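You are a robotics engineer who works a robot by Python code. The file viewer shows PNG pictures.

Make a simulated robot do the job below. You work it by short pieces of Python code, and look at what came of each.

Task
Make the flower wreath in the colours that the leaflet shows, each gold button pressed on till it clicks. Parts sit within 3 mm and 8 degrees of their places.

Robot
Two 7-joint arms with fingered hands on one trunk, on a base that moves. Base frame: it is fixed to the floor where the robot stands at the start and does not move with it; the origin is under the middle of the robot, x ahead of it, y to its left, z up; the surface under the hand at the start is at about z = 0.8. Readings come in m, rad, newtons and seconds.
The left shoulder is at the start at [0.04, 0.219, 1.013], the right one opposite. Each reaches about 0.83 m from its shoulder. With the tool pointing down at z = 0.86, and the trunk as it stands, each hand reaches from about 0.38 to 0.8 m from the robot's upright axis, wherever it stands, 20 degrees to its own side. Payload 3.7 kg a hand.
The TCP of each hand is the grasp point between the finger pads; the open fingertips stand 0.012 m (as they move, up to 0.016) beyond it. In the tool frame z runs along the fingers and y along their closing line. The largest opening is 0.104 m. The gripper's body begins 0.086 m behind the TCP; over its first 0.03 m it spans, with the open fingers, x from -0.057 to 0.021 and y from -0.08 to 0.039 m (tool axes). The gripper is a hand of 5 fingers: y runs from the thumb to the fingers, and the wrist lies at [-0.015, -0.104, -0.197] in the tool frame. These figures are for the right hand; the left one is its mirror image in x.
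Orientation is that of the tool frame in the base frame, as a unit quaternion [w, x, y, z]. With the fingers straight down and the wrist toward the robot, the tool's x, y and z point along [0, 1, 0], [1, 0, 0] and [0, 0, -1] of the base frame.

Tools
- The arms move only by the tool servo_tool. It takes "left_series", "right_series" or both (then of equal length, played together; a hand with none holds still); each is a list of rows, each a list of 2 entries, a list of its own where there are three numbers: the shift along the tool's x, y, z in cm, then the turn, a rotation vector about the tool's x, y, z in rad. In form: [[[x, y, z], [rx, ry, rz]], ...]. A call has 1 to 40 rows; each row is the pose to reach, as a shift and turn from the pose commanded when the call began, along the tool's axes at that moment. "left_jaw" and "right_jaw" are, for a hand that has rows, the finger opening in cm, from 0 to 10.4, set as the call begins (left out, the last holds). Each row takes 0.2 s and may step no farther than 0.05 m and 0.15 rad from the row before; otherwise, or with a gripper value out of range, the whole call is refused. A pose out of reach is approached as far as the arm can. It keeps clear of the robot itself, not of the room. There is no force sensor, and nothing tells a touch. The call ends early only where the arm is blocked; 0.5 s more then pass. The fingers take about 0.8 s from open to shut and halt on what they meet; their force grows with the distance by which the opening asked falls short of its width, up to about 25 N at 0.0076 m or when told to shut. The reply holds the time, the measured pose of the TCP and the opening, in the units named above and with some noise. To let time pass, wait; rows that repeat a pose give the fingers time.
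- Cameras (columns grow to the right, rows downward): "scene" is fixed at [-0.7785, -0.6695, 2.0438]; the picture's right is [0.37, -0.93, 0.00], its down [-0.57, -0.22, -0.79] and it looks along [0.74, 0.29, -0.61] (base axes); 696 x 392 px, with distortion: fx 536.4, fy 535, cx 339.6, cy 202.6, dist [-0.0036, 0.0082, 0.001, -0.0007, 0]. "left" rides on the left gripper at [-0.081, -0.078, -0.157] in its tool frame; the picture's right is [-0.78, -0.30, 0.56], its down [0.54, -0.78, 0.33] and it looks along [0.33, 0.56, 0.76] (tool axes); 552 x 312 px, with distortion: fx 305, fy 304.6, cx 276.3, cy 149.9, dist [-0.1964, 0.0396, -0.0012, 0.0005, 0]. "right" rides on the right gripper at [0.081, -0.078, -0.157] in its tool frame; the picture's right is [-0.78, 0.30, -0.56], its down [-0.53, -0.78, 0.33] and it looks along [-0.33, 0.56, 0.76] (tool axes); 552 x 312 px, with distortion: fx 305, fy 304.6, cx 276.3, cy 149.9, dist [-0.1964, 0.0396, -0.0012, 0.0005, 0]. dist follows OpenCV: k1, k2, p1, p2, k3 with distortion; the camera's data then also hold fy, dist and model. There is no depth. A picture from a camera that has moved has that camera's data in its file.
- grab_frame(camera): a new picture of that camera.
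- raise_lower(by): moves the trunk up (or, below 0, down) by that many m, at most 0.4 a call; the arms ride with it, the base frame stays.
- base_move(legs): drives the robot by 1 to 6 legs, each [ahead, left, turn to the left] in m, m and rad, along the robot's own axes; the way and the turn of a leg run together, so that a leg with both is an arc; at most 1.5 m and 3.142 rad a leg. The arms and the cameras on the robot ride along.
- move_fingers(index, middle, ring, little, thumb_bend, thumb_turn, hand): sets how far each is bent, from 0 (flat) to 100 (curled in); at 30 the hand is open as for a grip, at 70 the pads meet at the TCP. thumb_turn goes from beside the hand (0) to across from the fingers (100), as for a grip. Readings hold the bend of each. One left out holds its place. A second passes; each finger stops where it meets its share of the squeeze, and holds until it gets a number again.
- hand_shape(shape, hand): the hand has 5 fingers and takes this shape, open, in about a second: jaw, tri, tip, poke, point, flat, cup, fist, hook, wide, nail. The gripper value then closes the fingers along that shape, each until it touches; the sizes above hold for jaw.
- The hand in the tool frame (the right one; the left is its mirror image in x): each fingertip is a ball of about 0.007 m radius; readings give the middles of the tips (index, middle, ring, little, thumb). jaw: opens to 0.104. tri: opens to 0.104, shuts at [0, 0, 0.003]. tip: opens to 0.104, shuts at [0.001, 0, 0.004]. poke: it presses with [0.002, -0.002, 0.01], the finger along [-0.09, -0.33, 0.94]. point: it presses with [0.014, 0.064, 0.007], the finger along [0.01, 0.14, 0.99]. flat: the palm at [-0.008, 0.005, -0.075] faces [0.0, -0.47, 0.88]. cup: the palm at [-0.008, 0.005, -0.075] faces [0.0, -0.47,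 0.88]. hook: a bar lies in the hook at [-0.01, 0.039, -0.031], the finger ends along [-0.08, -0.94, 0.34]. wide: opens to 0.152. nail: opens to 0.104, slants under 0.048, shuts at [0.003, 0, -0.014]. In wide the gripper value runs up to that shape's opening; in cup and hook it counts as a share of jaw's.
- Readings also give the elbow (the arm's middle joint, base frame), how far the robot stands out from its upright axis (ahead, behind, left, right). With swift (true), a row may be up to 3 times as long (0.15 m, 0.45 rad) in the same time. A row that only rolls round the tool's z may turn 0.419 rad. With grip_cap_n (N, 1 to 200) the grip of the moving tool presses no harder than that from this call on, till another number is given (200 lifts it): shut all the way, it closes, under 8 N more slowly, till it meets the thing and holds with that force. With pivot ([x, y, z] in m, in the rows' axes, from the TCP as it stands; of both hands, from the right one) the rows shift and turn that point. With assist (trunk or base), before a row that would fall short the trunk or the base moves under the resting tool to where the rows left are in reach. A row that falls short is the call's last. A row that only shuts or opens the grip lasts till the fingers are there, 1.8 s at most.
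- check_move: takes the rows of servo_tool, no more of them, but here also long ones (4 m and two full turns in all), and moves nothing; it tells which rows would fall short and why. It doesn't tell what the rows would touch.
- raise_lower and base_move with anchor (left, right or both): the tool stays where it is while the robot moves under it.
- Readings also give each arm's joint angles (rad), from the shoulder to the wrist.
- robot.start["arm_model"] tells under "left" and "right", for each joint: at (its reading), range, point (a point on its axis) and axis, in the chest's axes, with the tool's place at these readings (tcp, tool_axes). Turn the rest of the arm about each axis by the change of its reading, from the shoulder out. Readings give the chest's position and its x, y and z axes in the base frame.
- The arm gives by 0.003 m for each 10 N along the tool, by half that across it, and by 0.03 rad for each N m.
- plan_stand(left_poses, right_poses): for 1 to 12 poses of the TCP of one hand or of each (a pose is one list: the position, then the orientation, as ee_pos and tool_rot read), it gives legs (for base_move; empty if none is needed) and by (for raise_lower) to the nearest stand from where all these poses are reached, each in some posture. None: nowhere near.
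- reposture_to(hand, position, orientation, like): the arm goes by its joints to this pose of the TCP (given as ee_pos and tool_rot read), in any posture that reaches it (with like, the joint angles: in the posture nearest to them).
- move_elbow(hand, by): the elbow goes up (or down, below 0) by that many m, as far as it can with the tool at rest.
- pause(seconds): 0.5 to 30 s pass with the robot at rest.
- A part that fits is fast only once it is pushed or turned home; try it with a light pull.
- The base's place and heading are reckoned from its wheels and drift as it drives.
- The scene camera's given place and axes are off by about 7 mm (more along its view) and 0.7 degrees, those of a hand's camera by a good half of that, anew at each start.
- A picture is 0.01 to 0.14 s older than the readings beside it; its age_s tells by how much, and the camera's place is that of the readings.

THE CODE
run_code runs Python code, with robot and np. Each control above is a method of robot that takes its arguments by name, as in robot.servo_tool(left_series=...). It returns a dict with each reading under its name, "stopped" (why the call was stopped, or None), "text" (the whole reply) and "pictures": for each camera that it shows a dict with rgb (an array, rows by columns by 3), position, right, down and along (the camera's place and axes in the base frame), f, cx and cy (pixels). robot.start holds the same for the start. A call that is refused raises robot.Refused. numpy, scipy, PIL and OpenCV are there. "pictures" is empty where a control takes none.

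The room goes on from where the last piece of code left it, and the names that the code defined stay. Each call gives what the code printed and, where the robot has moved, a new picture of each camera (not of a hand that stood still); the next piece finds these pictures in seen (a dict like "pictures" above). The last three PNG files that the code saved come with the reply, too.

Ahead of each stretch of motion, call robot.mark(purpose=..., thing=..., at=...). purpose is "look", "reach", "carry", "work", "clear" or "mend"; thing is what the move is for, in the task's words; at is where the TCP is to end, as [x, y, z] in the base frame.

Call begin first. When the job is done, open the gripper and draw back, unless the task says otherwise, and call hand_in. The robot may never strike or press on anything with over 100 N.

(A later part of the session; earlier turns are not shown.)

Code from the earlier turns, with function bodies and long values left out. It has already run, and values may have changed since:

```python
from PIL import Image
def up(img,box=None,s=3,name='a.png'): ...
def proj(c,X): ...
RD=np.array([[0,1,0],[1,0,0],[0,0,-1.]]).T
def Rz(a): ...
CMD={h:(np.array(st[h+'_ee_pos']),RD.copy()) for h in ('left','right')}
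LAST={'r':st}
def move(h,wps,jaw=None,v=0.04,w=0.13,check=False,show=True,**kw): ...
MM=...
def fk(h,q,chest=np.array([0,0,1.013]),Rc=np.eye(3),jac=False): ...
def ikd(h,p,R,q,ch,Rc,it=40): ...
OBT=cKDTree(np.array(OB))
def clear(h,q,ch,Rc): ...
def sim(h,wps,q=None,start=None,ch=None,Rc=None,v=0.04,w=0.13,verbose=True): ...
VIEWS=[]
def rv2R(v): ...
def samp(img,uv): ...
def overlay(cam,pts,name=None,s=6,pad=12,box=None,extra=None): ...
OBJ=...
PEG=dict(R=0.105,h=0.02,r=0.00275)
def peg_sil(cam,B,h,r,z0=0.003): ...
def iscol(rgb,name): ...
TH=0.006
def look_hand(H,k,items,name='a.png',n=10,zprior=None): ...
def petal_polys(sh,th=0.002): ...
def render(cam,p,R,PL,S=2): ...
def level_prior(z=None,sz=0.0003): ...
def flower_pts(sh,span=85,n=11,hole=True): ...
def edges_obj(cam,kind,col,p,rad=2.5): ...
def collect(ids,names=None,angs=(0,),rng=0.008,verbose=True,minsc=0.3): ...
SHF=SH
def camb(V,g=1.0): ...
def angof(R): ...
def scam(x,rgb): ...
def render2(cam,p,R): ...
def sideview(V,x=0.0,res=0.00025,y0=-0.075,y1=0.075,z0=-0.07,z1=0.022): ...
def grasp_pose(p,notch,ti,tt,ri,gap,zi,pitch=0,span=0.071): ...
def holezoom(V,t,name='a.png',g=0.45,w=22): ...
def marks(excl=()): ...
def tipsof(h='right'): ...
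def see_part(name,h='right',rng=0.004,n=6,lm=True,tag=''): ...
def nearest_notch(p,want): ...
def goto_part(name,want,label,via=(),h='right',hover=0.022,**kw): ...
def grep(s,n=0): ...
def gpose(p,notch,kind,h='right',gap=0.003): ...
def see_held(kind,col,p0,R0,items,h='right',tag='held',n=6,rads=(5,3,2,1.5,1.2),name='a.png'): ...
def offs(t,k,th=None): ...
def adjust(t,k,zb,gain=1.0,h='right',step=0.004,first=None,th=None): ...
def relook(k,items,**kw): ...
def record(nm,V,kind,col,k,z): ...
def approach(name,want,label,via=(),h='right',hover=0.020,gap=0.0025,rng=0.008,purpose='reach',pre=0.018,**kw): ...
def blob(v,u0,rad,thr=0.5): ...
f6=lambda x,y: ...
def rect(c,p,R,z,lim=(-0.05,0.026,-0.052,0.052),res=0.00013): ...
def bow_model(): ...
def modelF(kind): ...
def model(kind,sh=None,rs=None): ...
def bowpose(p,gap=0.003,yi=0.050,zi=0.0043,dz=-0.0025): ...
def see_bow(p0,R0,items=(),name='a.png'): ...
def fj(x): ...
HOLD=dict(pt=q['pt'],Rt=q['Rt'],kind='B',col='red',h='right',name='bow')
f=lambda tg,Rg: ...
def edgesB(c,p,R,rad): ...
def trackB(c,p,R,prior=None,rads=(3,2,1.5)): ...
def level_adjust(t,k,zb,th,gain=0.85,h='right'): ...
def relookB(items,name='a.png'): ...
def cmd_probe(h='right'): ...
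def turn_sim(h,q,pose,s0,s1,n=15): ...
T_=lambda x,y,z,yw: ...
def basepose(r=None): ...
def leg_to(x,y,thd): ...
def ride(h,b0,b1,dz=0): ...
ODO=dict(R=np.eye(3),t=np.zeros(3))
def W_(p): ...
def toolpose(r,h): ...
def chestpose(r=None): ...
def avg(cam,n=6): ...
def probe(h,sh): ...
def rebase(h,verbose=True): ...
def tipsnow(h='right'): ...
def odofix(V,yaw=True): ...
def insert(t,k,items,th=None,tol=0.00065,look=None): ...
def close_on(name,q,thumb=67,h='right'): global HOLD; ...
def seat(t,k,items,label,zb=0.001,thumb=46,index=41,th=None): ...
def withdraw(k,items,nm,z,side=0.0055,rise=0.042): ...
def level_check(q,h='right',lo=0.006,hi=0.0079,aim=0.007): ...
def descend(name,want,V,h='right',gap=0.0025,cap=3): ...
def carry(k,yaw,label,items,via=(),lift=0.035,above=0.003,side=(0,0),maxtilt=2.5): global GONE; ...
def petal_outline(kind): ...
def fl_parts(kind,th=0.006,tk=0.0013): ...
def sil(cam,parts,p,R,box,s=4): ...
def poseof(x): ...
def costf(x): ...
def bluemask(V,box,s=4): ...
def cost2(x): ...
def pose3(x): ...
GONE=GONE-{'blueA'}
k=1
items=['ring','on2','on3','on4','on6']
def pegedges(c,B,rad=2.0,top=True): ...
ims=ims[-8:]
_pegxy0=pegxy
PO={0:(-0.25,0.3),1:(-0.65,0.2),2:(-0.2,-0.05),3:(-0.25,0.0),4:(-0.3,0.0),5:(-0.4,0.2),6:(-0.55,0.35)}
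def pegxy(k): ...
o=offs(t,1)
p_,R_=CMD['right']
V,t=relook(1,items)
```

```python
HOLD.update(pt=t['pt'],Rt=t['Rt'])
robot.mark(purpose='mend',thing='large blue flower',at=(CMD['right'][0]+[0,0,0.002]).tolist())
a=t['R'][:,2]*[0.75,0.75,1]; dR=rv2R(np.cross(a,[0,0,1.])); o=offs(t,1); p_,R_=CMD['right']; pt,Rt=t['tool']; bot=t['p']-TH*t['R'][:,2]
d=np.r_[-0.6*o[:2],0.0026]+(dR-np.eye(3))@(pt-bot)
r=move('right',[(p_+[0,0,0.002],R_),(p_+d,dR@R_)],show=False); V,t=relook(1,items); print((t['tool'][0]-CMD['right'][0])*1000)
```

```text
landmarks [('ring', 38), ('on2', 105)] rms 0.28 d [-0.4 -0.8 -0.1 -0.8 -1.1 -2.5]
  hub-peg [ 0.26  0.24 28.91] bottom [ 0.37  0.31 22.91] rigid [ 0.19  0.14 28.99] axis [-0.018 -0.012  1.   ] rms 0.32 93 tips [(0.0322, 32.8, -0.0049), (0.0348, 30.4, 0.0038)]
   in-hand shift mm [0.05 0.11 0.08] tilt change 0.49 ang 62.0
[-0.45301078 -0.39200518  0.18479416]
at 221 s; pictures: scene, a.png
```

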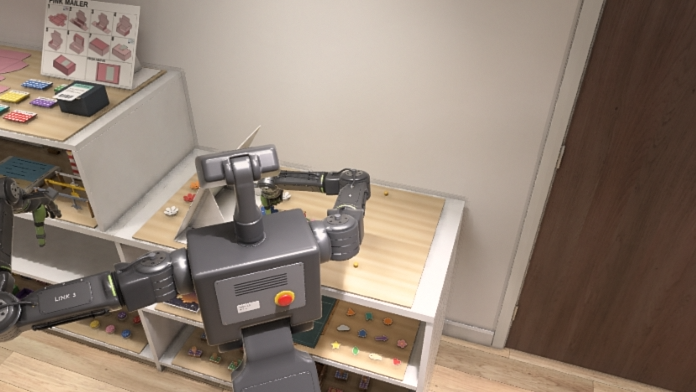

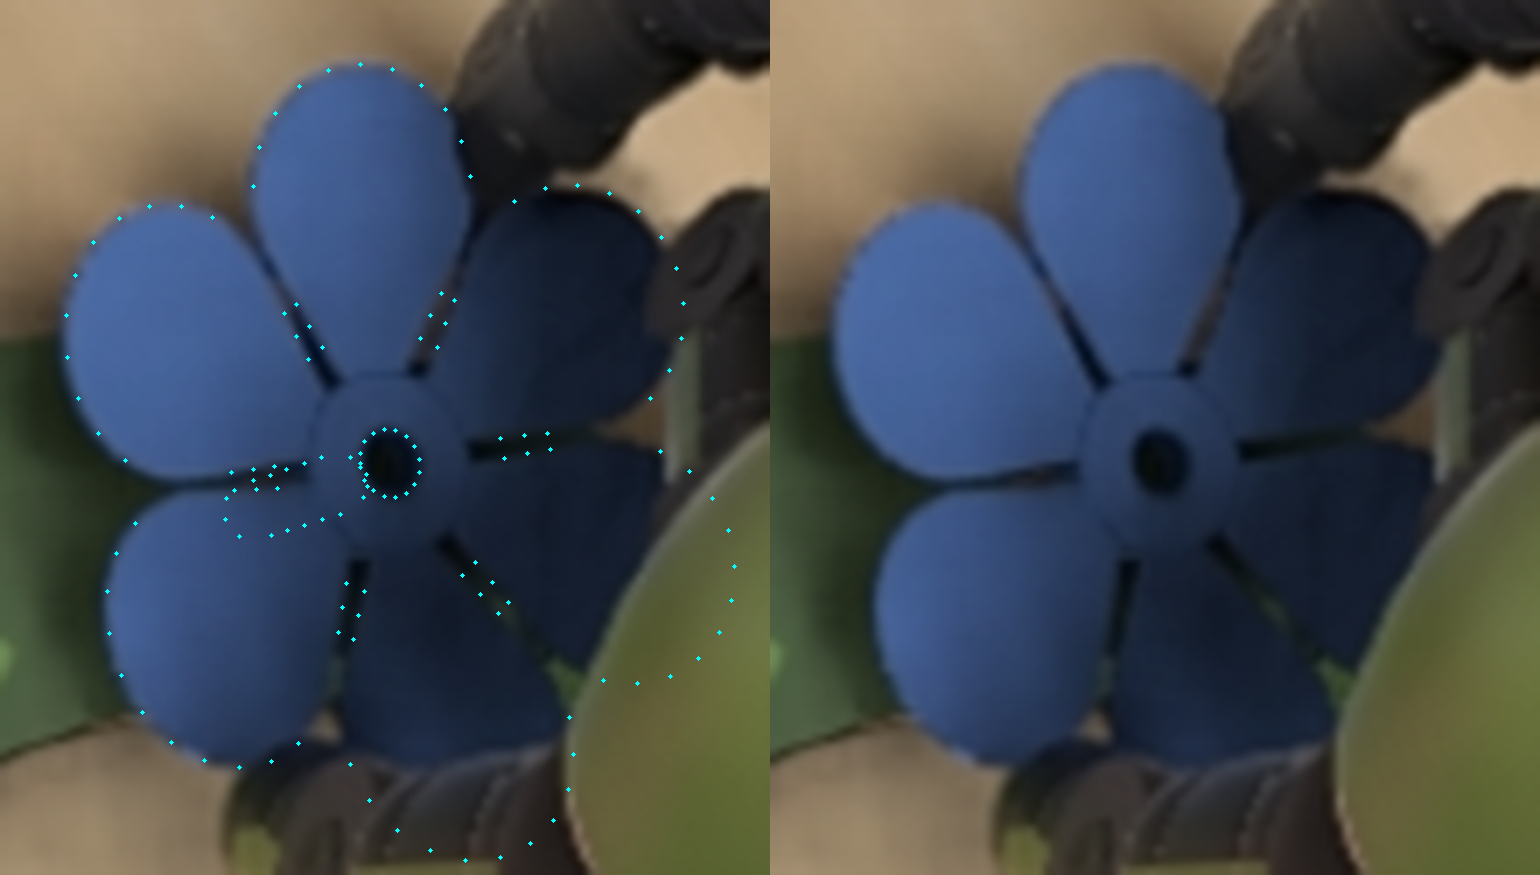

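```python
def insert(t,k,items,th=None,tol=0.0005,look=None):
    """measured steps from just above the peg until the peg is 2.5 mm into the hole"""
    H=HOLD; h=H['h']; th=th or H.get('th',TH); hp=PEG['h']; E=[]; look=look or (lambda:relook(k,items))
    for it in range(7):
        o=offs(t,k,th); p,R=CMD[h]; e=(t['tool'][0]-p)[:2]; E.append(e); c_=-(o[:2]-0.5*(e-np.mean(E,0))); good=np.hypot(*o[:2])<=tol
        if o[2]>hp+0.0018: zb=hp+(0.0001 if good else 0.0009); g=0.85
        elif o[2]<hp-0.0009: zb=hp-0.0033; g=0.4
        elif not good: zb=max(o[2]-0.0004,min(o[2],hp+0.0002)); g=0.9
        else: zb=hp-0.0022; g=0.6
        W=[(p+np.r_[g*c_,max(zb-o[2],-0.0004)],R),(p+np.r_[g*c_,zb-o[2]],R)] if o[2]<=hp+0.0018 else [(p+np.r_[g*c_,zb-o[2]],R,0.003)]
        move(h,W,show=False); V,t=look()
        if t is None: return V,None
        o=offs(t,k,th)
        if t['slip'][2]<-0.001 or t['dtilt']>5: print('STOP: shifted in the fingers'); t['entered']=False; return V,t
        if o[2]<hp-0.0019: t['entered']=True; print('ENTERED'); return V,t
        H.update(pt=(t['pt']+H['pt'])/2,Rt=t['Rt'])
    t['entered']=False; return V,t
HOLD.update(pt=t['pt'],Rt=t['Rt']); robot.mark(purpose='carry',thing='large blue flower',at=(CMD['right'][0]-[0,0,0.022]).tolist())
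V,t=insert(t,1,items)
```

```text
landmarks [('ring', 39), ('on2', 105)] rms 0.27 d [-0.4  0.4 -0.1 -0.8 -1.1 -2.2]
  hub-peg [-0.03  0.06 26.93] bottom [ 0.09  0.14 20.93] rigid [-0.11  0.08 27.03] axis [-0.02  -0.013  1.   ] rms 0.31 91 tips [(0.0315, 31.2, -0.0048), (0.0355, 31.8, 0.0039)]
   in-hand shift mm [-0.05  0.07  0.09] tilt change 0.08 ang 62.0
  landmarks [('ring', 38), ('on2', 105)] rms 0.24 d [-0.1 -0.4 -0.4 -0.6 -1.  -1.7]
  hub-peg [ 0.1  -0.07 23.52] bottom [ 0.14  0.14 17.53] rigid [ 0.13 -0.27 23.37] axis [-0.006 -0.034  0.999] rms 0.27 91 tips [(0.0317, 32.0, -0.0047), (0.0353, 30.9, 0.004)]
   in-hand shift mm [ 0.19  0.05 -0.15] tilt change 1.44 ang 61.8
ENTERED
at 223 s; pictures: scene, right, a.png
```

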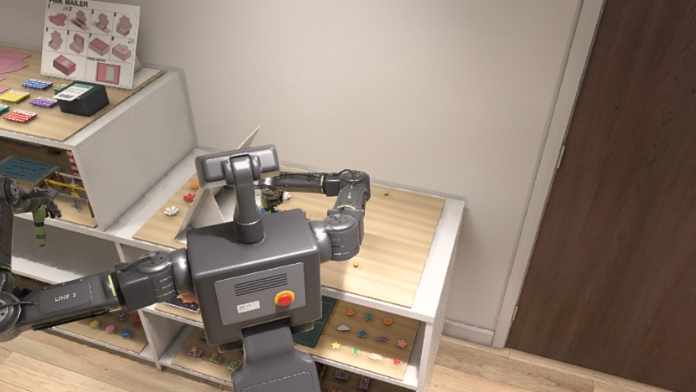

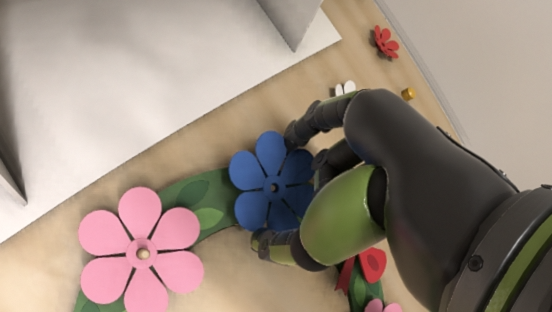

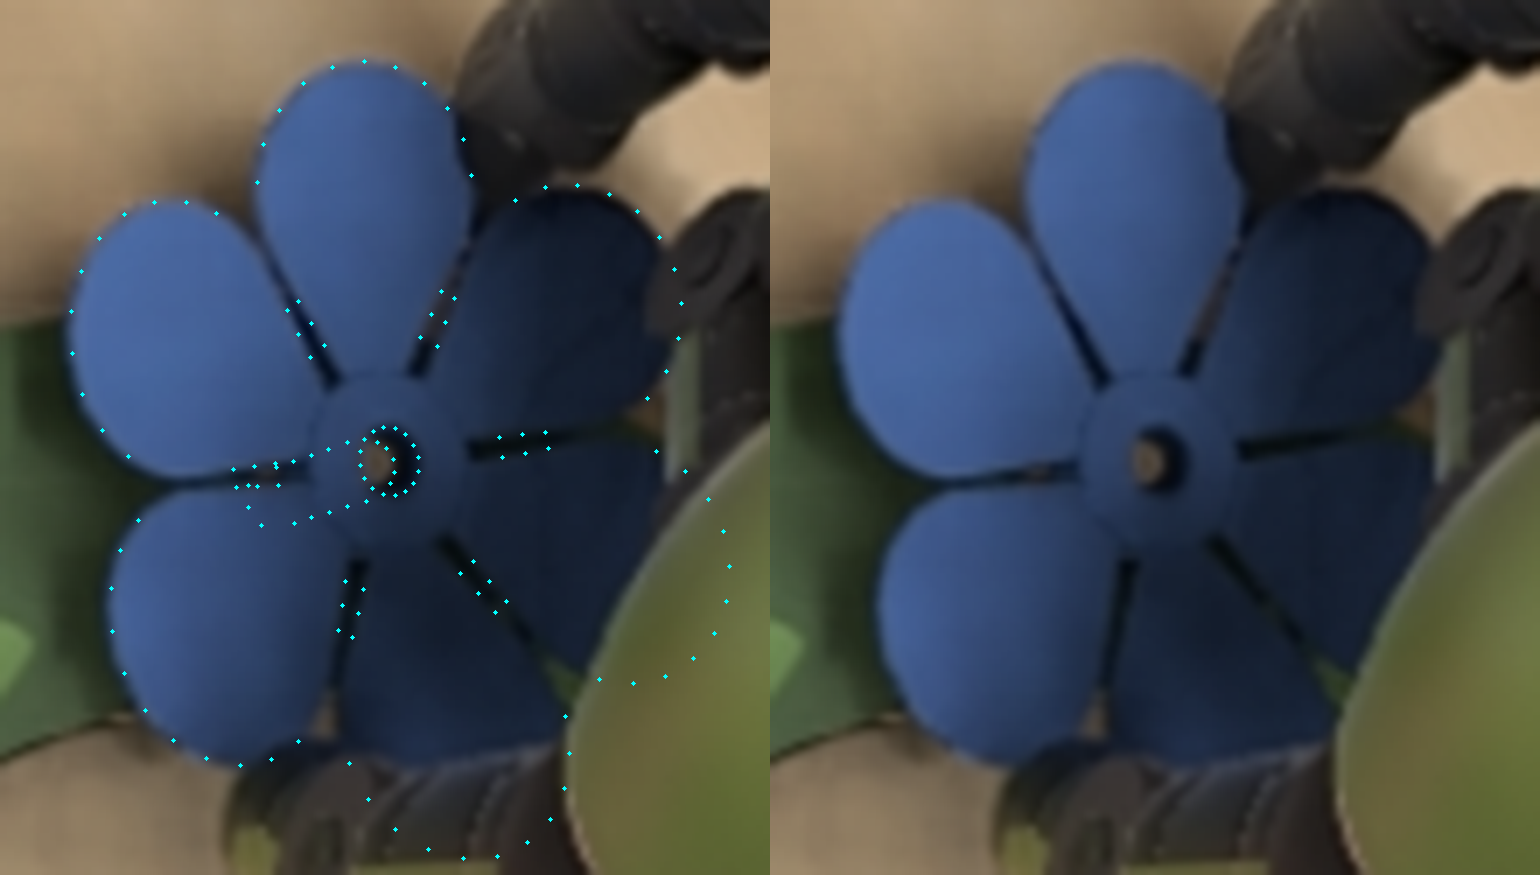

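```python
V,q=seat(t,1,items,'large blue flower',zb=0.0025,thumb=42,index=42)
if q is not None: V,da=withdraw(1,items,'on1',OBJ['on3'][2][2],side=0.007)
```

```text
landmarks [('ring', 35), ('on2', 102)] rms 0.25 d [-0.9 -0.1 -0.  -0.7 -1.  -2.1]
  hub-peg [0.03 0.32 8.47] bottom [0.26 0.44 2.48] rigid [-0.49  0.36  8.81] axis [-0.037 -0.019  0.999] rms 0.35 86 tips [(0.0318, 31.9, -0.0052), (0.035, 31.3, 0.0048)]
   in-hand shift mm [-0.27  0.48  0.3 ] tilt change 1.05 ang 62.0
  open 225.1 [0.0062, 0.0426, 0.0037] [0.0009, -0.043, 0.003]
  at [0.5394 0.125  0.8243] axis [-0.013 -0.007  1.   ] ang 60.5 rms 0.27 102 in tool [0.0028 0.0079 0.006 ] 
  tips [[0.0056, 0.0424, 0.0036], [-0.0003, -0.0434, 0.0031]] r,z [[0.0346, -0.0011], [0.0509, 0.008]]
  rel peg [-0.09  0.04  6.6 ]
  on1 [ 0.25 -0.07  6.32] 0.5 0.23 111
at 227 s; pictures: scene, right, b.png, c.png
```

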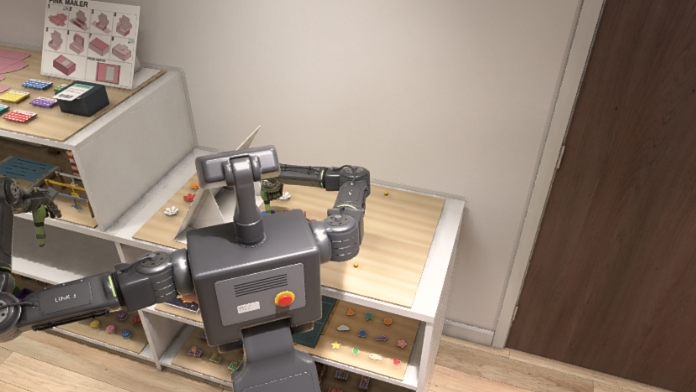

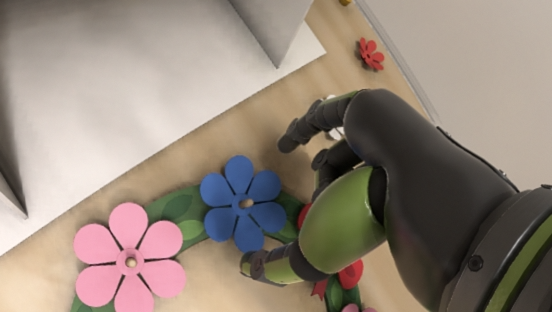

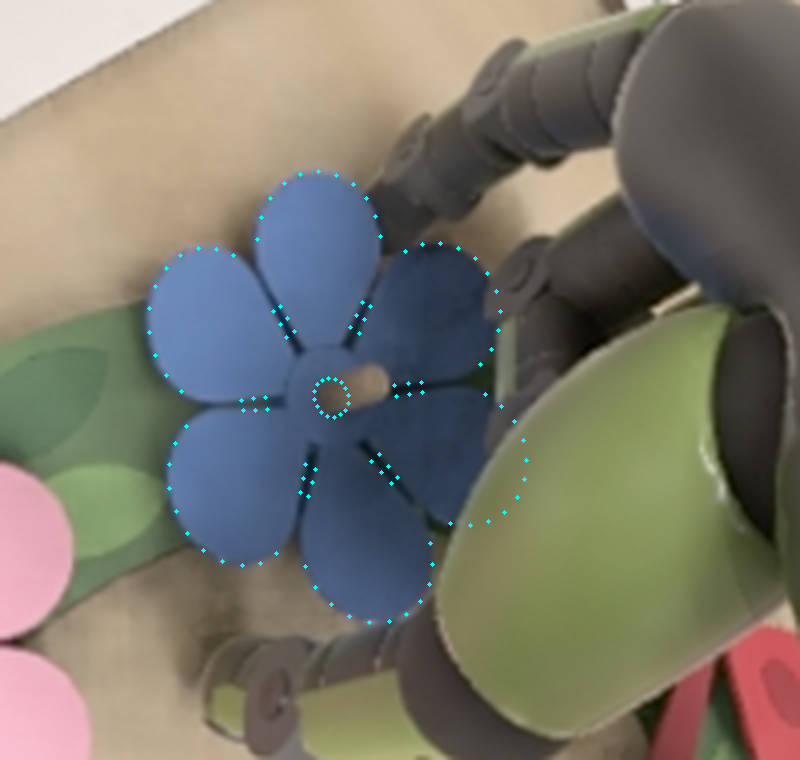

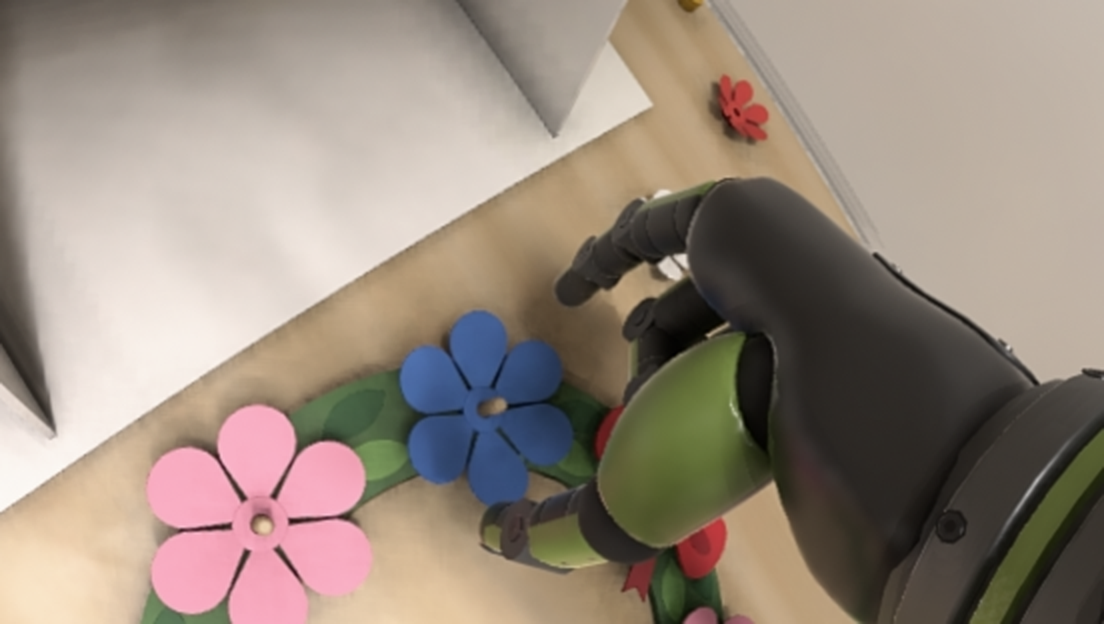

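```python
print(OBT.data.min(0).round(3),OBT.data.max(0).round(3),len(OBT.data))
def swivel(h,q,pose,ch,Rc,sg,n=40,step=0.06):
    out=[]; v0=None
    for i in range(n):
        x,Rr,pts,J=fk(h,q,ch,Rc,True); v=np.linalg.svd(J)[2][-1]
        if v0 is None:
            dz=fk(h,q+1e-4*v,ch,Rc)[2][3][2]-pts[3][2]; v=v*sg*np.sign(dz)
        else: v=v*np.sign(v@v0)
        v0=v; q2,e=ikd(h,pose[0],pose[1],np.clip(q+step*v,MM[h]['rg'][:,0],MM[h]['rg'][:,1]),ch,Rc)
        if e>0.001 or np.linalg.norm(q2-q)<step*0.2: break
        q=q2; out.append(q)
    return out
def family(pose,st_,qstart,pstart):
    ch=np.array([st_[0],st_[1],st_[3]]); Rc=Rz(st_[2])
    q_,e,w=sim('right',[(np.r_[pose[0][:2],1.12],pose[1]),pose],q=qstart,start=pstart,ch=ch,Rc=Rc,verbose=False)
    q_,e=ikd('right',*pose,q_,ch,Rc)
    if e>0.001: return None
    Q=swivel('right',q_,pose,ch,Rc,-1,15,0.1)[::-1]+[q_]+swivel('right',q_,pose,ch,Rc,1,25,0.1)
    C=[clear('right',x,ch,Rc) for x in Q]; m=[min(v for k_,v in c_.items() if k_ not in('wall','table')) for c_ in C]; ez=[fk('right',x,ch,Rc)[2][3][2] for x in Q]
    c0=clear('right',q_,ch,Rc); j=int(np.argmax(m)); return 'nat %.3f(z%.2f) best %.3f(z%.2f) q4 %.2f'%(min(v for k_,v in c0.items() if k_ not in('wall','table')),fk('right',q_,ch,Rc)[2][3][2],m[j],ez[j],q_[3])
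hp_=T_(0.66,0.10,1.12,27)
picks={'yelL-6':T_(.824,.426,.822,-6),'yelL54':T_(.827,.42,.822,54),'redB3':T_(.535,.462,.822,3),'redB63':T_(.541,.452,.822,63),'org-16':T_(.616,.488,.822,-16),'org44':T_(.618,.479,.822,44),'whB-21':T_(.443,.483,.822,-21),'whB39':T_(.444,.473,.822,39),'b7':T_(.84,.53,.82,30),'b5':T_(.85,.265,.82,45),'P5':T_(.452,-.068,.83,27),'P3':T_(.375,.077,.83,27),'P2':T_(.444,.137,.83,27),'P1':T_(.533,.12,.83,27)}
q0,_,_=sim('right',[hp_]); 
for st_ in ((0,0.35,55,1.22),(0,0.42,60,1.22),(0,0.30,45,1.22)):
    print(st_); q1,ch,Rc=turn_sim('right',q0,hp_,(0,-0.154,39,1.162),st_)
    for n_,ps_ in picks.items(): print('   ',n_,family(ps_,st_,q1,hp_))
```

```text
[0.318 0.22  0.8  ] [0.76  0.395 1.075] 2160
right err 0.0001 {'leaf': 0.059, 'wall': 0.187, 'box': 0.455, 'body': 0.129, 'table': 0.196, 'cam': 0.059} q [ 1.78  0.49 -1.41  1.05  1.16 -1.42  0.75] elbow [ 0.47  -0.219  1.225]
(0, 0.35, 55, 1.22)
  turn err 0.0001 {'leaf': 0.113, 'wall': 0.187, 'box': 0.333, 'body': 0.145, 'table': 0.287, 'cam': 0.059} [ 1.81  2.21 -1.3   1.66  1.52 -1.41 -0.1 ]
    yelL-6 nat 0.000(z1.14) best 0.045(z1.18) q4 0.78
    yelL54 None
    redB3 nat -0.012(z1.15) best 0.046(z1.23) q4 2.02
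    redB63 nat -0.033(z1.20) best -0.021(z1.22) q4 1.94
    org-16 nat 0.002(z1.14) best 0.028(z1.24) q4 1.65
    org44 nat -0.016(z1.18) best 0.018(z1.23) q4 1.72
    whB-21 nat 0.028(z1.22) best 0.028(z1.22) q4 2.05
    whB39 nat -0.023(z1.16) best 0.028(z1.22) q4 2.25
    b7 None
    b5 None
    P5 None
    P3 None
    P2 nat 0.059(z1.31) best 0.059(z1.24) q4 2.22
    P1 nat 0.059(z1.21) best 0.059(z1.24) q4 1.98
(0, 0.42, 60, 1.22)
  turn err 0.0001 {'leaf': 0.083, 'wall': 0.187, 'box': 0.247, 'body': 0.148, 'table': 0.287, 'cam': 0.054} [ 1.83  2.34 -1.19  1.44  1.54 -1.5  -0.37]
    yelL-6 nat 0.033(z1.17) best 0.045(z1.19) q4 1.01
    yelL54 nat -0.020(z1.14) best -0.020(z1.14) q4 0.44
    redB3 nat 0.025(z1.20) best 0.039(z1.21) q4 2.19
    redB63 nat -0.043(z1.17) best 0.001(z1.25) q4 2.01
    org-16 nat 0.028(z1.18) best 0.028(z1.18) q4 1.86
    org44 nat 0.005(z1.21) best 0.021(z1.23) q4 1.84
    whB-21 None
    whB39 nat 0.008(z1.20) best 0.010(z1.20) q4 2.38
    b7 nat 0.054(z1.13) best 0.054(z1.17) q4 0.56
    b5 None
    P5 nat -0.032(z0.99) best 0.037(z1.14) q4 1.15
    P3 None
    P2 None
    P1 None
(0, 0.3, 45, 1.22)
  turn err 0.0 {'leaf': 0.145, 'wall': 0.187, 'box': 0.418, 'body': 0.141, 'table': 0.287, 'cam': 0.059} [ 1.73  1.9  -1.36  1.74  1.49 -1.3   0.14]
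    yelL-6 None
    yelL54 None
    redB3 nat -0.035(z1.12) best 0.046(z1.25) q4 1.76
    redB63 nat -0.048(z1.15) best -0.007(z1.24) q4 1.75
    org-16 nat -0.018(z1.12) best 0.028(z1.23) q4 1.31
    org44 nat -0.043(z1.14) best 0.025(z1.24) q4 1.48
    whB-21 nat 0.028(z1.17) best 0.028(z1.17) q4 1.76
    whB39 nat -0.045(z1.12) best 0.045(z1.25) q4 2.03
    b7 None
    b5 None
    P5 None
    P3 nat 0.059(z1.30) best 0.059(z1.28) q4 2.36
    P2 nat 0.059(z1.10) best 0.059(z1.15) q4 2.33
    P1 nat 0.059(z1.14) best 0.059(z1.17) q4 2.07
at 227 s; pictures: none, as the robot has not moved
```

```python
import inspect, time
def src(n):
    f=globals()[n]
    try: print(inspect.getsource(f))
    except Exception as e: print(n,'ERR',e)
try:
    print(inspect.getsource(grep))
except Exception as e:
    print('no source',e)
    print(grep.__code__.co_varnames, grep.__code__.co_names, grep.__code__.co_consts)
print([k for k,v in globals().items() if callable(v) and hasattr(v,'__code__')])
```

```text
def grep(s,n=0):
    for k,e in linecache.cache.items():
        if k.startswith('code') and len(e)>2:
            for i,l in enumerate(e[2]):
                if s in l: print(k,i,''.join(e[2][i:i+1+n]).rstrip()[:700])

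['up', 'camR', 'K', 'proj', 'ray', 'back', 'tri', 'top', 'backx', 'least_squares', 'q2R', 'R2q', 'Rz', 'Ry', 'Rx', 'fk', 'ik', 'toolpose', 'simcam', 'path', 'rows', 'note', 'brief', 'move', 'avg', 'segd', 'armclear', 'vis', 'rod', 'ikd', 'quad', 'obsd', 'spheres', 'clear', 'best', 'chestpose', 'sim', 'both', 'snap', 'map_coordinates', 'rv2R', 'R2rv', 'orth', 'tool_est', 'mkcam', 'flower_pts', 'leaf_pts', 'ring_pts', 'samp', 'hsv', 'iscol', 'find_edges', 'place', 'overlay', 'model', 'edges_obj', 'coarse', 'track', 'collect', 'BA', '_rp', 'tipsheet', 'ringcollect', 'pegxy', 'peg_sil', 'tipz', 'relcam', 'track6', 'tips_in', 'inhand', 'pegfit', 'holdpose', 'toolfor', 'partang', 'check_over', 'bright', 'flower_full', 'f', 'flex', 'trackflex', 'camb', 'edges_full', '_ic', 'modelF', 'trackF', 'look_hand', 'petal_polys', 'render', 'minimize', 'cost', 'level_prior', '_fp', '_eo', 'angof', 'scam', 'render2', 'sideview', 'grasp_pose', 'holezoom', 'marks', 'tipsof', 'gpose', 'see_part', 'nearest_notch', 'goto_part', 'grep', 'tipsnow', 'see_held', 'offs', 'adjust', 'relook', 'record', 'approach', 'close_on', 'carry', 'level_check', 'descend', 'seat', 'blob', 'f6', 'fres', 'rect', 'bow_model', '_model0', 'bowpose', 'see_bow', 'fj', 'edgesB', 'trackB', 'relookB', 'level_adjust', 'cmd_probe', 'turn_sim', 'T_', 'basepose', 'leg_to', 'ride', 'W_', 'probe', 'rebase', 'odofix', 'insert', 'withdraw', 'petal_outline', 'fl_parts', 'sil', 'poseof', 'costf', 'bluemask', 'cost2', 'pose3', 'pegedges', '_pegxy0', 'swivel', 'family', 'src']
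at 227 s; pictures: none, as the robot has not moved
```

```python
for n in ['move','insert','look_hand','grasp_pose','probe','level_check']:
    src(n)
c=avg('scene',6); up(c['rgb'],(170,30,520,300),4,'a.png')
print(basepose(),ODO,CMD['right'],LAST['r']['right_joint angles'],LAST['r']['chest position'])
print({k:(v[0],v[1],np.round(v[2],4).tolist()) for k,v in OBJ.items()},GONE)
print(SHF)
```

```text
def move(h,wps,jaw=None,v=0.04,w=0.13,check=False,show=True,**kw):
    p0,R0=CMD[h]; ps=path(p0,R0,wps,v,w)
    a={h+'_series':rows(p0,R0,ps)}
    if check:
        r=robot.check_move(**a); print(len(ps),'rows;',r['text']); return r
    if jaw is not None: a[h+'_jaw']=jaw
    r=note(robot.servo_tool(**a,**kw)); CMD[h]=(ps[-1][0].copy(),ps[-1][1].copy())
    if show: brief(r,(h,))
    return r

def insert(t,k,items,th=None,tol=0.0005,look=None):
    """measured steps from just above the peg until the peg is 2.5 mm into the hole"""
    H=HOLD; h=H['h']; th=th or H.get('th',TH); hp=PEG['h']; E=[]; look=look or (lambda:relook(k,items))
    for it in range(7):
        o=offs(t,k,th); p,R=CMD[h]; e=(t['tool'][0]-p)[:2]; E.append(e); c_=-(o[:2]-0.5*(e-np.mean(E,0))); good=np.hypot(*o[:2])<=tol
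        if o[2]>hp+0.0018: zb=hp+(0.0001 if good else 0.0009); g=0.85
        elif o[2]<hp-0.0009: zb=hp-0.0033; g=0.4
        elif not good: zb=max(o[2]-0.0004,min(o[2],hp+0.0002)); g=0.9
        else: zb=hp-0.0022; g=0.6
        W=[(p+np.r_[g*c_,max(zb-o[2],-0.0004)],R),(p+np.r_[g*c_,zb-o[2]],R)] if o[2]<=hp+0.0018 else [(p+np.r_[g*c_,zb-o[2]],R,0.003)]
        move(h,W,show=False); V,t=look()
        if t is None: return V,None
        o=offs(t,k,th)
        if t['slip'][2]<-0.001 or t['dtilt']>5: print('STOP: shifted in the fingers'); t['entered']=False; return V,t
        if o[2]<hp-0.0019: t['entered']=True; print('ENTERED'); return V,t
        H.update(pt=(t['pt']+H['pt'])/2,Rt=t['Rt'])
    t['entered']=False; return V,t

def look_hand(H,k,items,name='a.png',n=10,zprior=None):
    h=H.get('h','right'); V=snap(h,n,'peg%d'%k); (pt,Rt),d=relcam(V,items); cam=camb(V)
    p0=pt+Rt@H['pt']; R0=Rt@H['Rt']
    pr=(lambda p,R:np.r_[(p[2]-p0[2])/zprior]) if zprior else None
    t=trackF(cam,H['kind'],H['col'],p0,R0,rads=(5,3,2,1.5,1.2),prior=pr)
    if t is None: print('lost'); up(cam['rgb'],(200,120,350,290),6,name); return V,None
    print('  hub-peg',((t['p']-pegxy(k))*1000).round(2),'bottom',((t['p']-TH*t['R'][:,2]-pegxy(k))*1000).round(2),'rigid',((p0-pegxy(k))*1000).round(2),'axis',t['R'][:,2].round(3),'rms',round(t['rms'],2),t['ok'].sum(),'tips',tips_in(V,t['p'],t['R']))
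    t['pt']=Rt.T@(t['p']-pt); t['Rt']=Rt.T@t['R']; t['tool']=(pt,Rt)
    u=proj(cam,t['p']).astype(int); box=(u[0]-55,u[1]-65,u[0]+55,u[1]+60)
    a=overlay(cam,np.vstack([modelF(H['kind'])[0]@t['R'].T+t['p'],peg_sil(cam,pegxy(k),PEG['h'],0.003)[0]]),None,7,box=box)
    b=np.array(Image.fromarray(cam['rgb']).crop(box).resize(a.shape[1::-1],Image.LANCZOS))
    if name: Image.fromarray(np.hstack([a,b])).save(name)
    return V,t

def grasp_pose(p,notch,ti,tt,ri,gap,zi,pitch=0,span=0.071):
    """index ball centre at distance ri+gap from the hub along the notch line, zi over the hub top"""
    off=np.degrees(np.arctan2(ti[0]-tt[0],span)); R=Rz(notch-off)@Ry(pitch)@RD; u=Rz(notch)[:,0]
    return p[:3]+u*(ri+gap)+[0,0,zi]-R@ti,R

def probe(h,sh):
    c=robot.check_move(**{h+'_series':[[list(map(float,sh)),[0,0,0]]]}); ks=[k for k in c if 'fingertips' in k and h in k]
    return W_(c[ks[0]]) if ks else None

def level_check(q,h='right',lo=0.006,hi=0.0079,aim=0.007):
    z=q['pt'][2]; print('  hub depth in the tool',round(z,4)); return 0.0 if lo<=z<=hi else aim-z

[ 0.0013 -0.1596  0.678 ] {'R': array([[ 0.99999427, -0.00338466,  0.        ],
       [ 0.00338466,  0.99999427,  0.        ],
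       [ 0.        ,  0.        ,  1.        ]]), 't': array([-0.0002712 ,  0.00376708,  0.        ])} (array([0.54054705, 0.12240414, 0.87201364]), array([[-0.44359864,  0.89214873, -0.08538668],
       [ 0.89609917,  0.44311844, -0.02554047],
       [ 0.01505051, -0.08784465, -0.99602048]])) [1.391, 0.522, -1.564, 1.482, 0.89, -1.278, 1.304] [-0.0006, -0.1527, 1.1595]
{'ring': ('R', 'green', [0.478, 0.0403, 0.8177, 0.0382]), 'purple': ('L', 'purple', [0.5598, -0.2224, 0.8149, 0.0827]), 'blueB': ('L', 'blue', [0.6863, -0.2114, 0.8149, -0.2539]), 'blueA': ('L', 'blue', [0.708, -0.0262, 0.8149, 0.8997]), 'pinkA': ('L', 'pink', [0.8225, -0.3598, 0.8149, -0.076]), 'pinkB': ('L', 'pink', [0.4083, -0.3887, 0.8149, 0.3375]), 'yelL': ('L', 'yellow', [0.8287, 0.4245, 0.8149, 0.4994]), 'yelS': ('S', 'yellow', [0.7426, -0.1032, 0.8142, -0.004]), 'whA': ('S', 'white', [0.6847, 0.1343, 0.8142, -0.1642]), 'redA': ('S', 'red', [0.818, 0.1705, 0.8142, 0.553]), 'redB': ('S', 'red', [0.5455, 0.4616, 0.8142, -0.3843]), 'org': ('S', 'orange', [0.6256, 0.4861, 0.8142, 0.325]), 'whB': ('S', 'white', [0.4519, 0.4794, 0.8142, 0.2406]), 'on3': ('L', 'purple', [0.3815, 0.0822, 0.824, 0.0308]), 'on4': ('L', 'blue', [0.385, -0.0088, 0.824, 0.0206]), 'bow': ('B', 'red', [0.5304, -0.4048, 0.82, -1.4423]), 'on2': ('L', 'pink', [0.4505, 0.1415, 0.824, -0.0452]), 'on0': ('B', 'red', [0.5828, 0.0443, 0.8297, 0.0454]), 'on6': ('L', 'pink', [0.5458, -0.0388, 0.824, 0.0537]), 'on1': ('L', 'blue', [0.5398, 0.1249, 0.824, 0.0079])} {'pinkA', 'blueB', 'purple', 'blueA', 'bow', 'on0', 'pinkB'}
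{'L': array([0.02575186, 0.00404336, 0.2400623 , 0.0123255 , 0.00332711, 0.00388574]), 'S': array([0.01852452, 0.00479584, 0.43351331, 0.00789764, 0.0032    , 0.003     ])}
at 227 s; pictures: a.png
```

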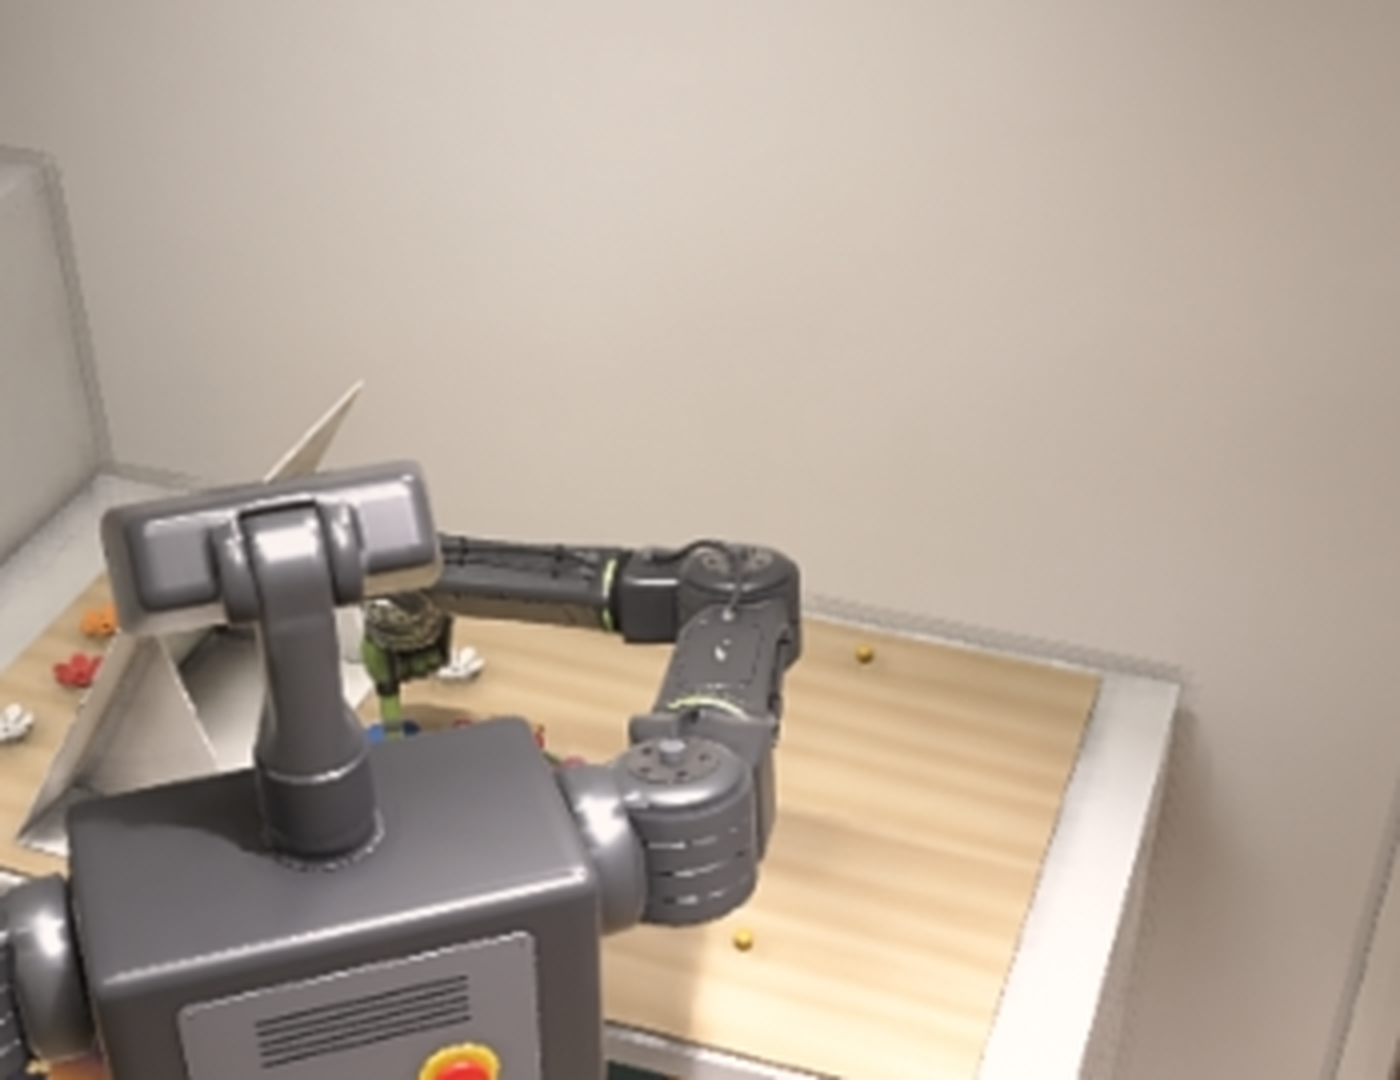

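```python
print(hp_, picks if 'picks' in globals() else None)
print(MM['right']['rg'])
qn=np.array(LAST['r']['right_joint angles'])
def minc(c_): return min(v for k_,v in c_.items() if k_ not in('wall','table'))
def jm(q,h='right'): rg=MM[h]['rg']; return np.minimum(q-rg[:,0],rg[:,1]-q)
pY=OBJ['yelL'][2]
for want in (-6,54):
    print(want,nearest_notch(pY,want),gpose(pY,nearest_notch(pY,want),'L',gap=0.0025)[0])
hp0=T_(0.66,0.12,1.12,10)
ch,Rc=chestpose()
q1,e,w=sim('right',[hp0])
import io,contextlib
for st in [(0,0.40,50,1.22),(0,0.45,50,1.22),(0,0.5,50,1.22),(0,0.40,60,1.22),(0,0.45,60,1.22),(0,0.5,60,1.22),(0,0.45,55,1.16),(0,0.5,55,1.16),(0,0.45,70,1.22),(0,0.5,70,1.16)]:
    with contextlib.redirect_stdout(io.StringIO()):
        q2,ch2,Rc2=turn_sim('right',q1,hp0,(0,-0.156,39,1.16),st)
    out=[]
    for want in (-6,):
        tg=gpose(pY,nearest_notch(pY,want),'L',gap=0.0025)
        q3,e,w=sim('right',[(np.r_[tg[0][:2]-[0.03,0],1.10],tg[1]),tg],q=q2,start=hp0,ch=ch2,Rc=Rc2,verbose=False)
        print(st,'err',round(e,4),{k:round(float(x),3) for k,x in w.items()},q3.round(2),'jm',jm(q3).min().round(2),'elbow',fk('right',q3,ch2,Rc2)[2][3].round(3))
```

```text
(array([0.66, 0.1 , 1.12]), array([[-0.4539905 ,  0.89100652,  0.        ],
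       [ 0.89100652,  0.4539905 ,  0.        ],
       [ 0.        ,  0.        , -1.        ]])) {'yelL-6': (array([0.824, 0.426, 0.822]), array([[ 0.10452846,  0.9945219 ,  0.        ],
       [ 0.9945219 , -0.10452846,  0.        ],
       [ 0.        ,  0.        , -1.        ]])), 'yelL54': (array([0.827, 0.42 , 0.822]), array([[-0.80901699,  0.58778525,  0.        ],
       [ 0.58778525,  0.80901699,  0.        ],
       [ 0.        ,  0.        , -1.        ]])), 'redB3': (array([0.535, 0.462, 0.822]), array([[-0.05233596,  0.99862953,  0.        ],
       [ 0.99862953,  0.05233596,  0.        ],
       [ 0.        ,  0.        , -1.        ]])), 'redB63': (array([0.541, 0.452, 0.822]), array([[-0.89100652,  0.4539905 ,  0.        ],
       [ 0.4539905 ,  0.89100652,  0.        ],
       [ 0.        ,  0.        , -1.        ]])), 'org-16': (array([0.616, 0.488, 0.822]), array([[ 0.27563736,  0.9612617 ,  0.        ],
       [ 0.9612617 , -0.27563736,  0.        ],
       [ 0.        ,  0.        , -1.        ]])), 'org44': (array([0.618, 0.479, 0.822]), array([[-0.69465837,  0.7193398 ,  0.        ],
       [ 0.7193398 ,  0.69465837,  0.        ],
       [ 0.        ,  0.        , -1.        ]])), 'whB-21': (array([0.443, 0.483, 0.822]), array([[ 0.35836795,  0.93358043,  0.        ],
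       [ 0.93358043, -0.35836795,  0.        ],
       [ 0.        ,  0.        , -1.        ]])), 'whB39': (array([0.444, 0.473, 0.822]), array([[-0.62932039,  0.77714596,  0.        ],
       [ 0.77714596,  0.62932039,  0.        ],
       [ 0.        ,  0.        , -1.        ]])), 'b7': (array([0.84, 0.53, 0.82]), array([[-0.5      ,  0.8660254,  0.       ],
       [ 0.8660254,  0.5      ,  0.       ],
       [ 0.       ,  0.       , -1.       ]])), 'b5': (array([0.85 , 0.265, 0.82 ]), array([[-0.70710678,  0.70710678,  0.        ],
       [ 0.70710678,  0.70710678,  0.        ],
       [ 0.        ,  0.        , -1.        ]])), 'P5': (array([ 0.452, -0.068,  0.83 ]), array([[-0.4539905 ,  0.89100652,  0.        ],
       [ 0.89100652,  0.4539905 ,  0.        ],
       [ 0.        ,  0.        , -1.        ]])), 'P3': (array([0.375, 0.077, 0.83 ]), array([[-0.4539905 ,  0.89100652,  0.        ],
       [ 0.89100652,  0.4539905 ,  0.        ],
       [ 0.        ,  0.        , -1.        ]])), 'P2': (array([0.444, 0.137, 0.83 ]), array([[-0.4539905 ,  0.89100652,  0.        ],
       [ 0.89100652,  0.4539905 ,  0.        ],
       [ 0.        ,  0.        , -1.        ]])), 'P1': (array([0.533, 0.12 , 0.83 ]), array([[-0.4539905 ,  0.89100652,  0.        ],
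       [ 0.89100652,  0.4539905 ,  0.        ],
       [ 0.        ,  0.        , -1.        ]]))}
[[-1.15192  2.96706]
 [-0.40143  2.56563]
 [-2.56563  2.56563]
 [ 0.03491  2.51327]
 [-2.86234  2.86234]
 [-2.00713  2.00713]
 [-3.00197  3.00197]]
-6 -1.38715920768189 [0.82633086 0.42201912 0.82179644]
54 58.61284079231811 [0.82968764 0.42122084 0.82179644]
right err 0.0001 {'leaf': 0.052, 'wall': 0.195, 'box': 0.438, 'body': 0.11, 'table': 0.196, 'cam': 0.059} q [ 1.8   0.34 -1.44  0.88  1.05 -1.53  1.  ] elbow [ 0.452 -0.173  1.232]
(0, 0.4, 50, 1.22) err 0.0001 {'leaf': 0.011, 'wall': 0.026, 'box': 0.104, 'body': 0.179, 'table': 0.105, 'cam': 0.059} [ 1.17  0.96 -1.64  0.77  1.04 -0.75  1.18] jm 0.74 elbow [0.499 0.269 1.142]
(0, 0.45, 50, 1.22) err 0.0001 {'leaf': 0.027, 'wall': 0.026, 'box': 0.104, 'body': 0.192, 'table': 0.105, 'cam': 0.059} [ 1.17  1.08 -1.7   0.86  1.08 -0.69  1.17] jm 0.82 elbow [0.498 0.283 1.153]
(0, 0.5, 50, 1.22) err 0.0001 {'leaf': 0.042, 'wall': 0.026, 'box': 0.104, 'body': 0.198, 'table': 0.105, 'cam': 0.059} [ 1.18  1.18 -1.78  0.9   1.14 -0.61  1.14] jm 0.78 elbow [0.493 0.303 1.164]
(0, 0.4, 60, 1.22) err 0.0001 {'leaf': 0.032, 'wall': 0.026, 'box': 0.104, 'body': 0.179, 'table': 0.105, 'cam': 0.059} [ 1.22  1.24 -1.87  0.97  1.09 -0.67  1.35] jm 0.69 elbow [0.519 0.272 1.174]
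(0, 0.45, 60, 1.22) err 0.0001 {'leaf': 0.042, 'wall': 0.026, 'box': 0.104, 'body': 0.174, 'table': 0.105, 'cam': 0.059} [ 1.28  1.34 -2.    1.02  1.12 -0.58  1.34] jm 0.56 elbow [0.514 0.294 1.187]
(0, 0.5, 60, 1.22) err 0.0001 {'leaf': 0.042, 'wall': 0.026, 'box': 0.104, 'body': 0.172, 'table': 0.105, 'cam': 0.059} [ 1.36  1.42 -2.17  1.03  1.19 -0.48  1.29] jm 0.4 elbow [0.508 0.321 1.197]
(0, 0.45, 55, 1.16) err 0.0001 {'leaf': -0.002, 'wall': 0.026, 'box': 0.104, 'body': 0.203, 'table': 0.105, 'cam': 0.059} [ 1.29  1.32 -1.72  1.09  1.06 -0.8   1.19] jm 0.84 elbow [0.502 0.258 1.131]
(0, 0.5, 55, 1.16) err 0.0001 {'leaf': 0.004, 'wall': 0.026, 'box': 0.104, 'body': 0.201, 'table': 0.105, 'cam': 0.058} [ 1.34  1.42 -1.82  1.12  1.12 -0.72  1.13] jm 0.75 elbow [0.492 0.28  1.141]
(0, 0.45, 70, 1.22) err 0.0001 {'leaf': 0.042, 'wall': 0.026, 'box': 0.104, 'body': 0.144, 'table': 0.105, 'cam': 0.059} [ 1.71  1.58 -2.55  1.1   1.12 -0.49  1.41] jm 0.02 elbow [0.52  0.312 1.206]
(0, 0.5, 70, 1.16) err 0.0001 {'leaf': -0.02, 'wall': 0.026, 'box': 0.104, 'body': 0.167, 'table': 0.105, 'cam': 0.054} [ 1.97  1.91 -2.26  1.22  0.99 -0.8   0.99] jm 0.31 elbow [0.478 0.283 1.114]
at 227 s; pictures: none, as the robot has not moved
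```

```python
stB=(0,0.42,58,1.22)
with contextlib.redirect_stdout(io.StringIO()):
    qB,chB,RcB=turn_sim('right',q1,hp0,(0,-0.156,39,1.16),stB)
def pegpose(k,yaw,z=0.83,back=0.005): 
    p=pegxy(k); return (np.r_[p[:2]-back*Rz(yaw)[:2,0],z],Rz(yaw)@RD)
def partpose(nm,yaw,back=0.008):
    p=OBJ[nm][2]; n_=nearest_notch(p,yaw)-5; return (np.r_[p[:2]-back*Rz(n_)[:2,0],0.822],Rz(n_)@RD)
BUT={'b1':(0.435,-0.25),'b2':(0.80,-0.079),'b3':(0.845,-0.22),'b4':(0.805,0.098),'b5':(0.85,0.265),'b6':(0.772,0.325),'b7':(0.84,0.53)}
def evalst(st,T,q0,p0):
    ch=np.array([st[0],st[1],st[3]]); Rc=Rz(st[2]); s=''
    for nm,pose in T:
        q_,e,w=sim('right',[(np.r_[pose[0][:2],0.95],pose[1]),pose],q=q0,start=p0,ch=ch,Rc=Rc,verbose=False,v=0.06,w=0.2)
        q_,e=ikd('right',*pose,q_,ch,Rc); c_=clear('right',q_,ch,Rc)
        s+=' %s:%s'%(nm,'X' if e>0.001 else '%.0f/%.1f/%.1f'%(minc(c_)*1000,q_[3],jm(q_).min()))
    print(st,s)
T=[('P5',pegpose(5,27)),('P5-33',pegpose(5,-33)),('P4',pegpose(4,27)),('P3',pegpose(3,27)),('P6',pegpose(6,27)),('yelS',partpose('yelS',27)),('whA',partpose('whA',20)),('redA',partpose('redA',0)),('redA60',partpose('redA',60))]
for st in [(0,-0.16,39,1.22),(0,-0.05,39,1.22),(0,0.05,39,1.22),(0,-0.1,58,1.22),(0,0.0,58,1.22),(0,0.1,58,1.22),(0,0.0,25,1.22),(0,0.1,25,1.22),(0,0.0,25,1.16),(0,0.0,39,1.16)]:
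    hp1=T_(0.66,-0.02,1.05,15)
    with contextlib.redirect_stdout(io.StringIO()):
        qq,e,w=sim('right',[hp1]); qC,_,_=turn_sim('right',qq,hp1,(0,-0.156,39,1.16),st)
    evalst(st,T,qC,hp1)
```

```text
(0, -0.16, 39, 1.22)  P5:59/2.1/0.4 P5-33:59/1.9/0.2 P4:59/2.1/0.4 P3:59/1.9/0.5 P6:59/1.8/0.7 yelS:59/1.1/1.0 whA:59/0.4/0.4 redA:X redA60:X
(0, -0.05, 39, 1.22)  P5:59/2.3/0.2 P5-33:59/2.2/0.2 P4:30/2.4/0.1 P3:59/2.2/0.3 P6:59/2.0/0.5 yelS:59/1.2/0.9 whA:59/1.1/1.0 redA:X redA60:X
(0, 0.05, 39, 1.22)  P5:59/2.3/0.2 P5-33:59/2.3/0.2 P4:50/2.5/0.0 P3:25/2.4/0.1 P6:59/2.1/0.4 yelS:59/1.2/0.8 whA:59/1.4/0.9 redA:X redA60:X
(0, -0.1, 58, 1.22)  P5:59/2.4/0.1 P5-33:59/2.3/0.1 P4:25/2.5/0.0 P3:59/2.3/0.2 P6:59/2.2/0.4 yelS:59/1.4/0.6 whA:59/1.3/0.9 redA:X redA60:X
(0, 0.0, 58, 1.22)  P5:59/2.4/0.0 P5-33:59/2.4/0.1 P4:X P3:22/2.5/0.0 P6:59/2.2/0.1 yelS:59/1.4/0.3 whA:59/1.6/0.8 redA:15/0.6/0.6 redA60:X
(0, 0.1, 58, 1.22)  P5:59/2.3/0.1 P5-33:59/2.4/0.0 P4:59/2.5/0.0 P3:X P6:59/2.1/0.1 yelS:59/1.3/0.2 whA:59/1.7/0.5 redA:15/1.0/0.7 redA60:58/0.5/0.3
(0, 0.0, 25, 1.22)  P5:59/2.2/0.3 P5-33:59/2.1/0.2 P4:45/2.3/0.2 P3:59/2.2/0.4 P6:59/1.9/0.6 yelS:59/1.0/0.9 whA:59/0.9/0.7 redA:X redA60:X
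(0, 0.1, 25, 1.22)  P5:59/2.2/0.3 P5-33:59/2.2/0.3 P4:59/2.4/0.1 P3:41/2.4/0.2 P6:59/1.9/0.6 yelS:59/0.9/0.9 whA:59/1.2/1.0 redA:X redA60:X
(0, 0.0, 25, 1.16)  P5:59/2.3/0.2 P5-33:59/2.2/0.2 P4:45/2.5/0.0 P3:59/2.3/0.2 P6:59/2.0/0.5 yelS:59/1.1/1.1 whA:59/1.1/0.8 redA:X redA60:X
(0, 0.0, 39, 1.16)  P5:59/2.5/0.0 P5-33:59/2.4/0.1 P4:X P3:43/2.4/0.1 P6:59/2.2/0.3 yelS:59/1.4/0.9 whA:59/1.4/1.0 redA:X redA60:X
at 227 s; pictures: none, as the robot has not moved
```

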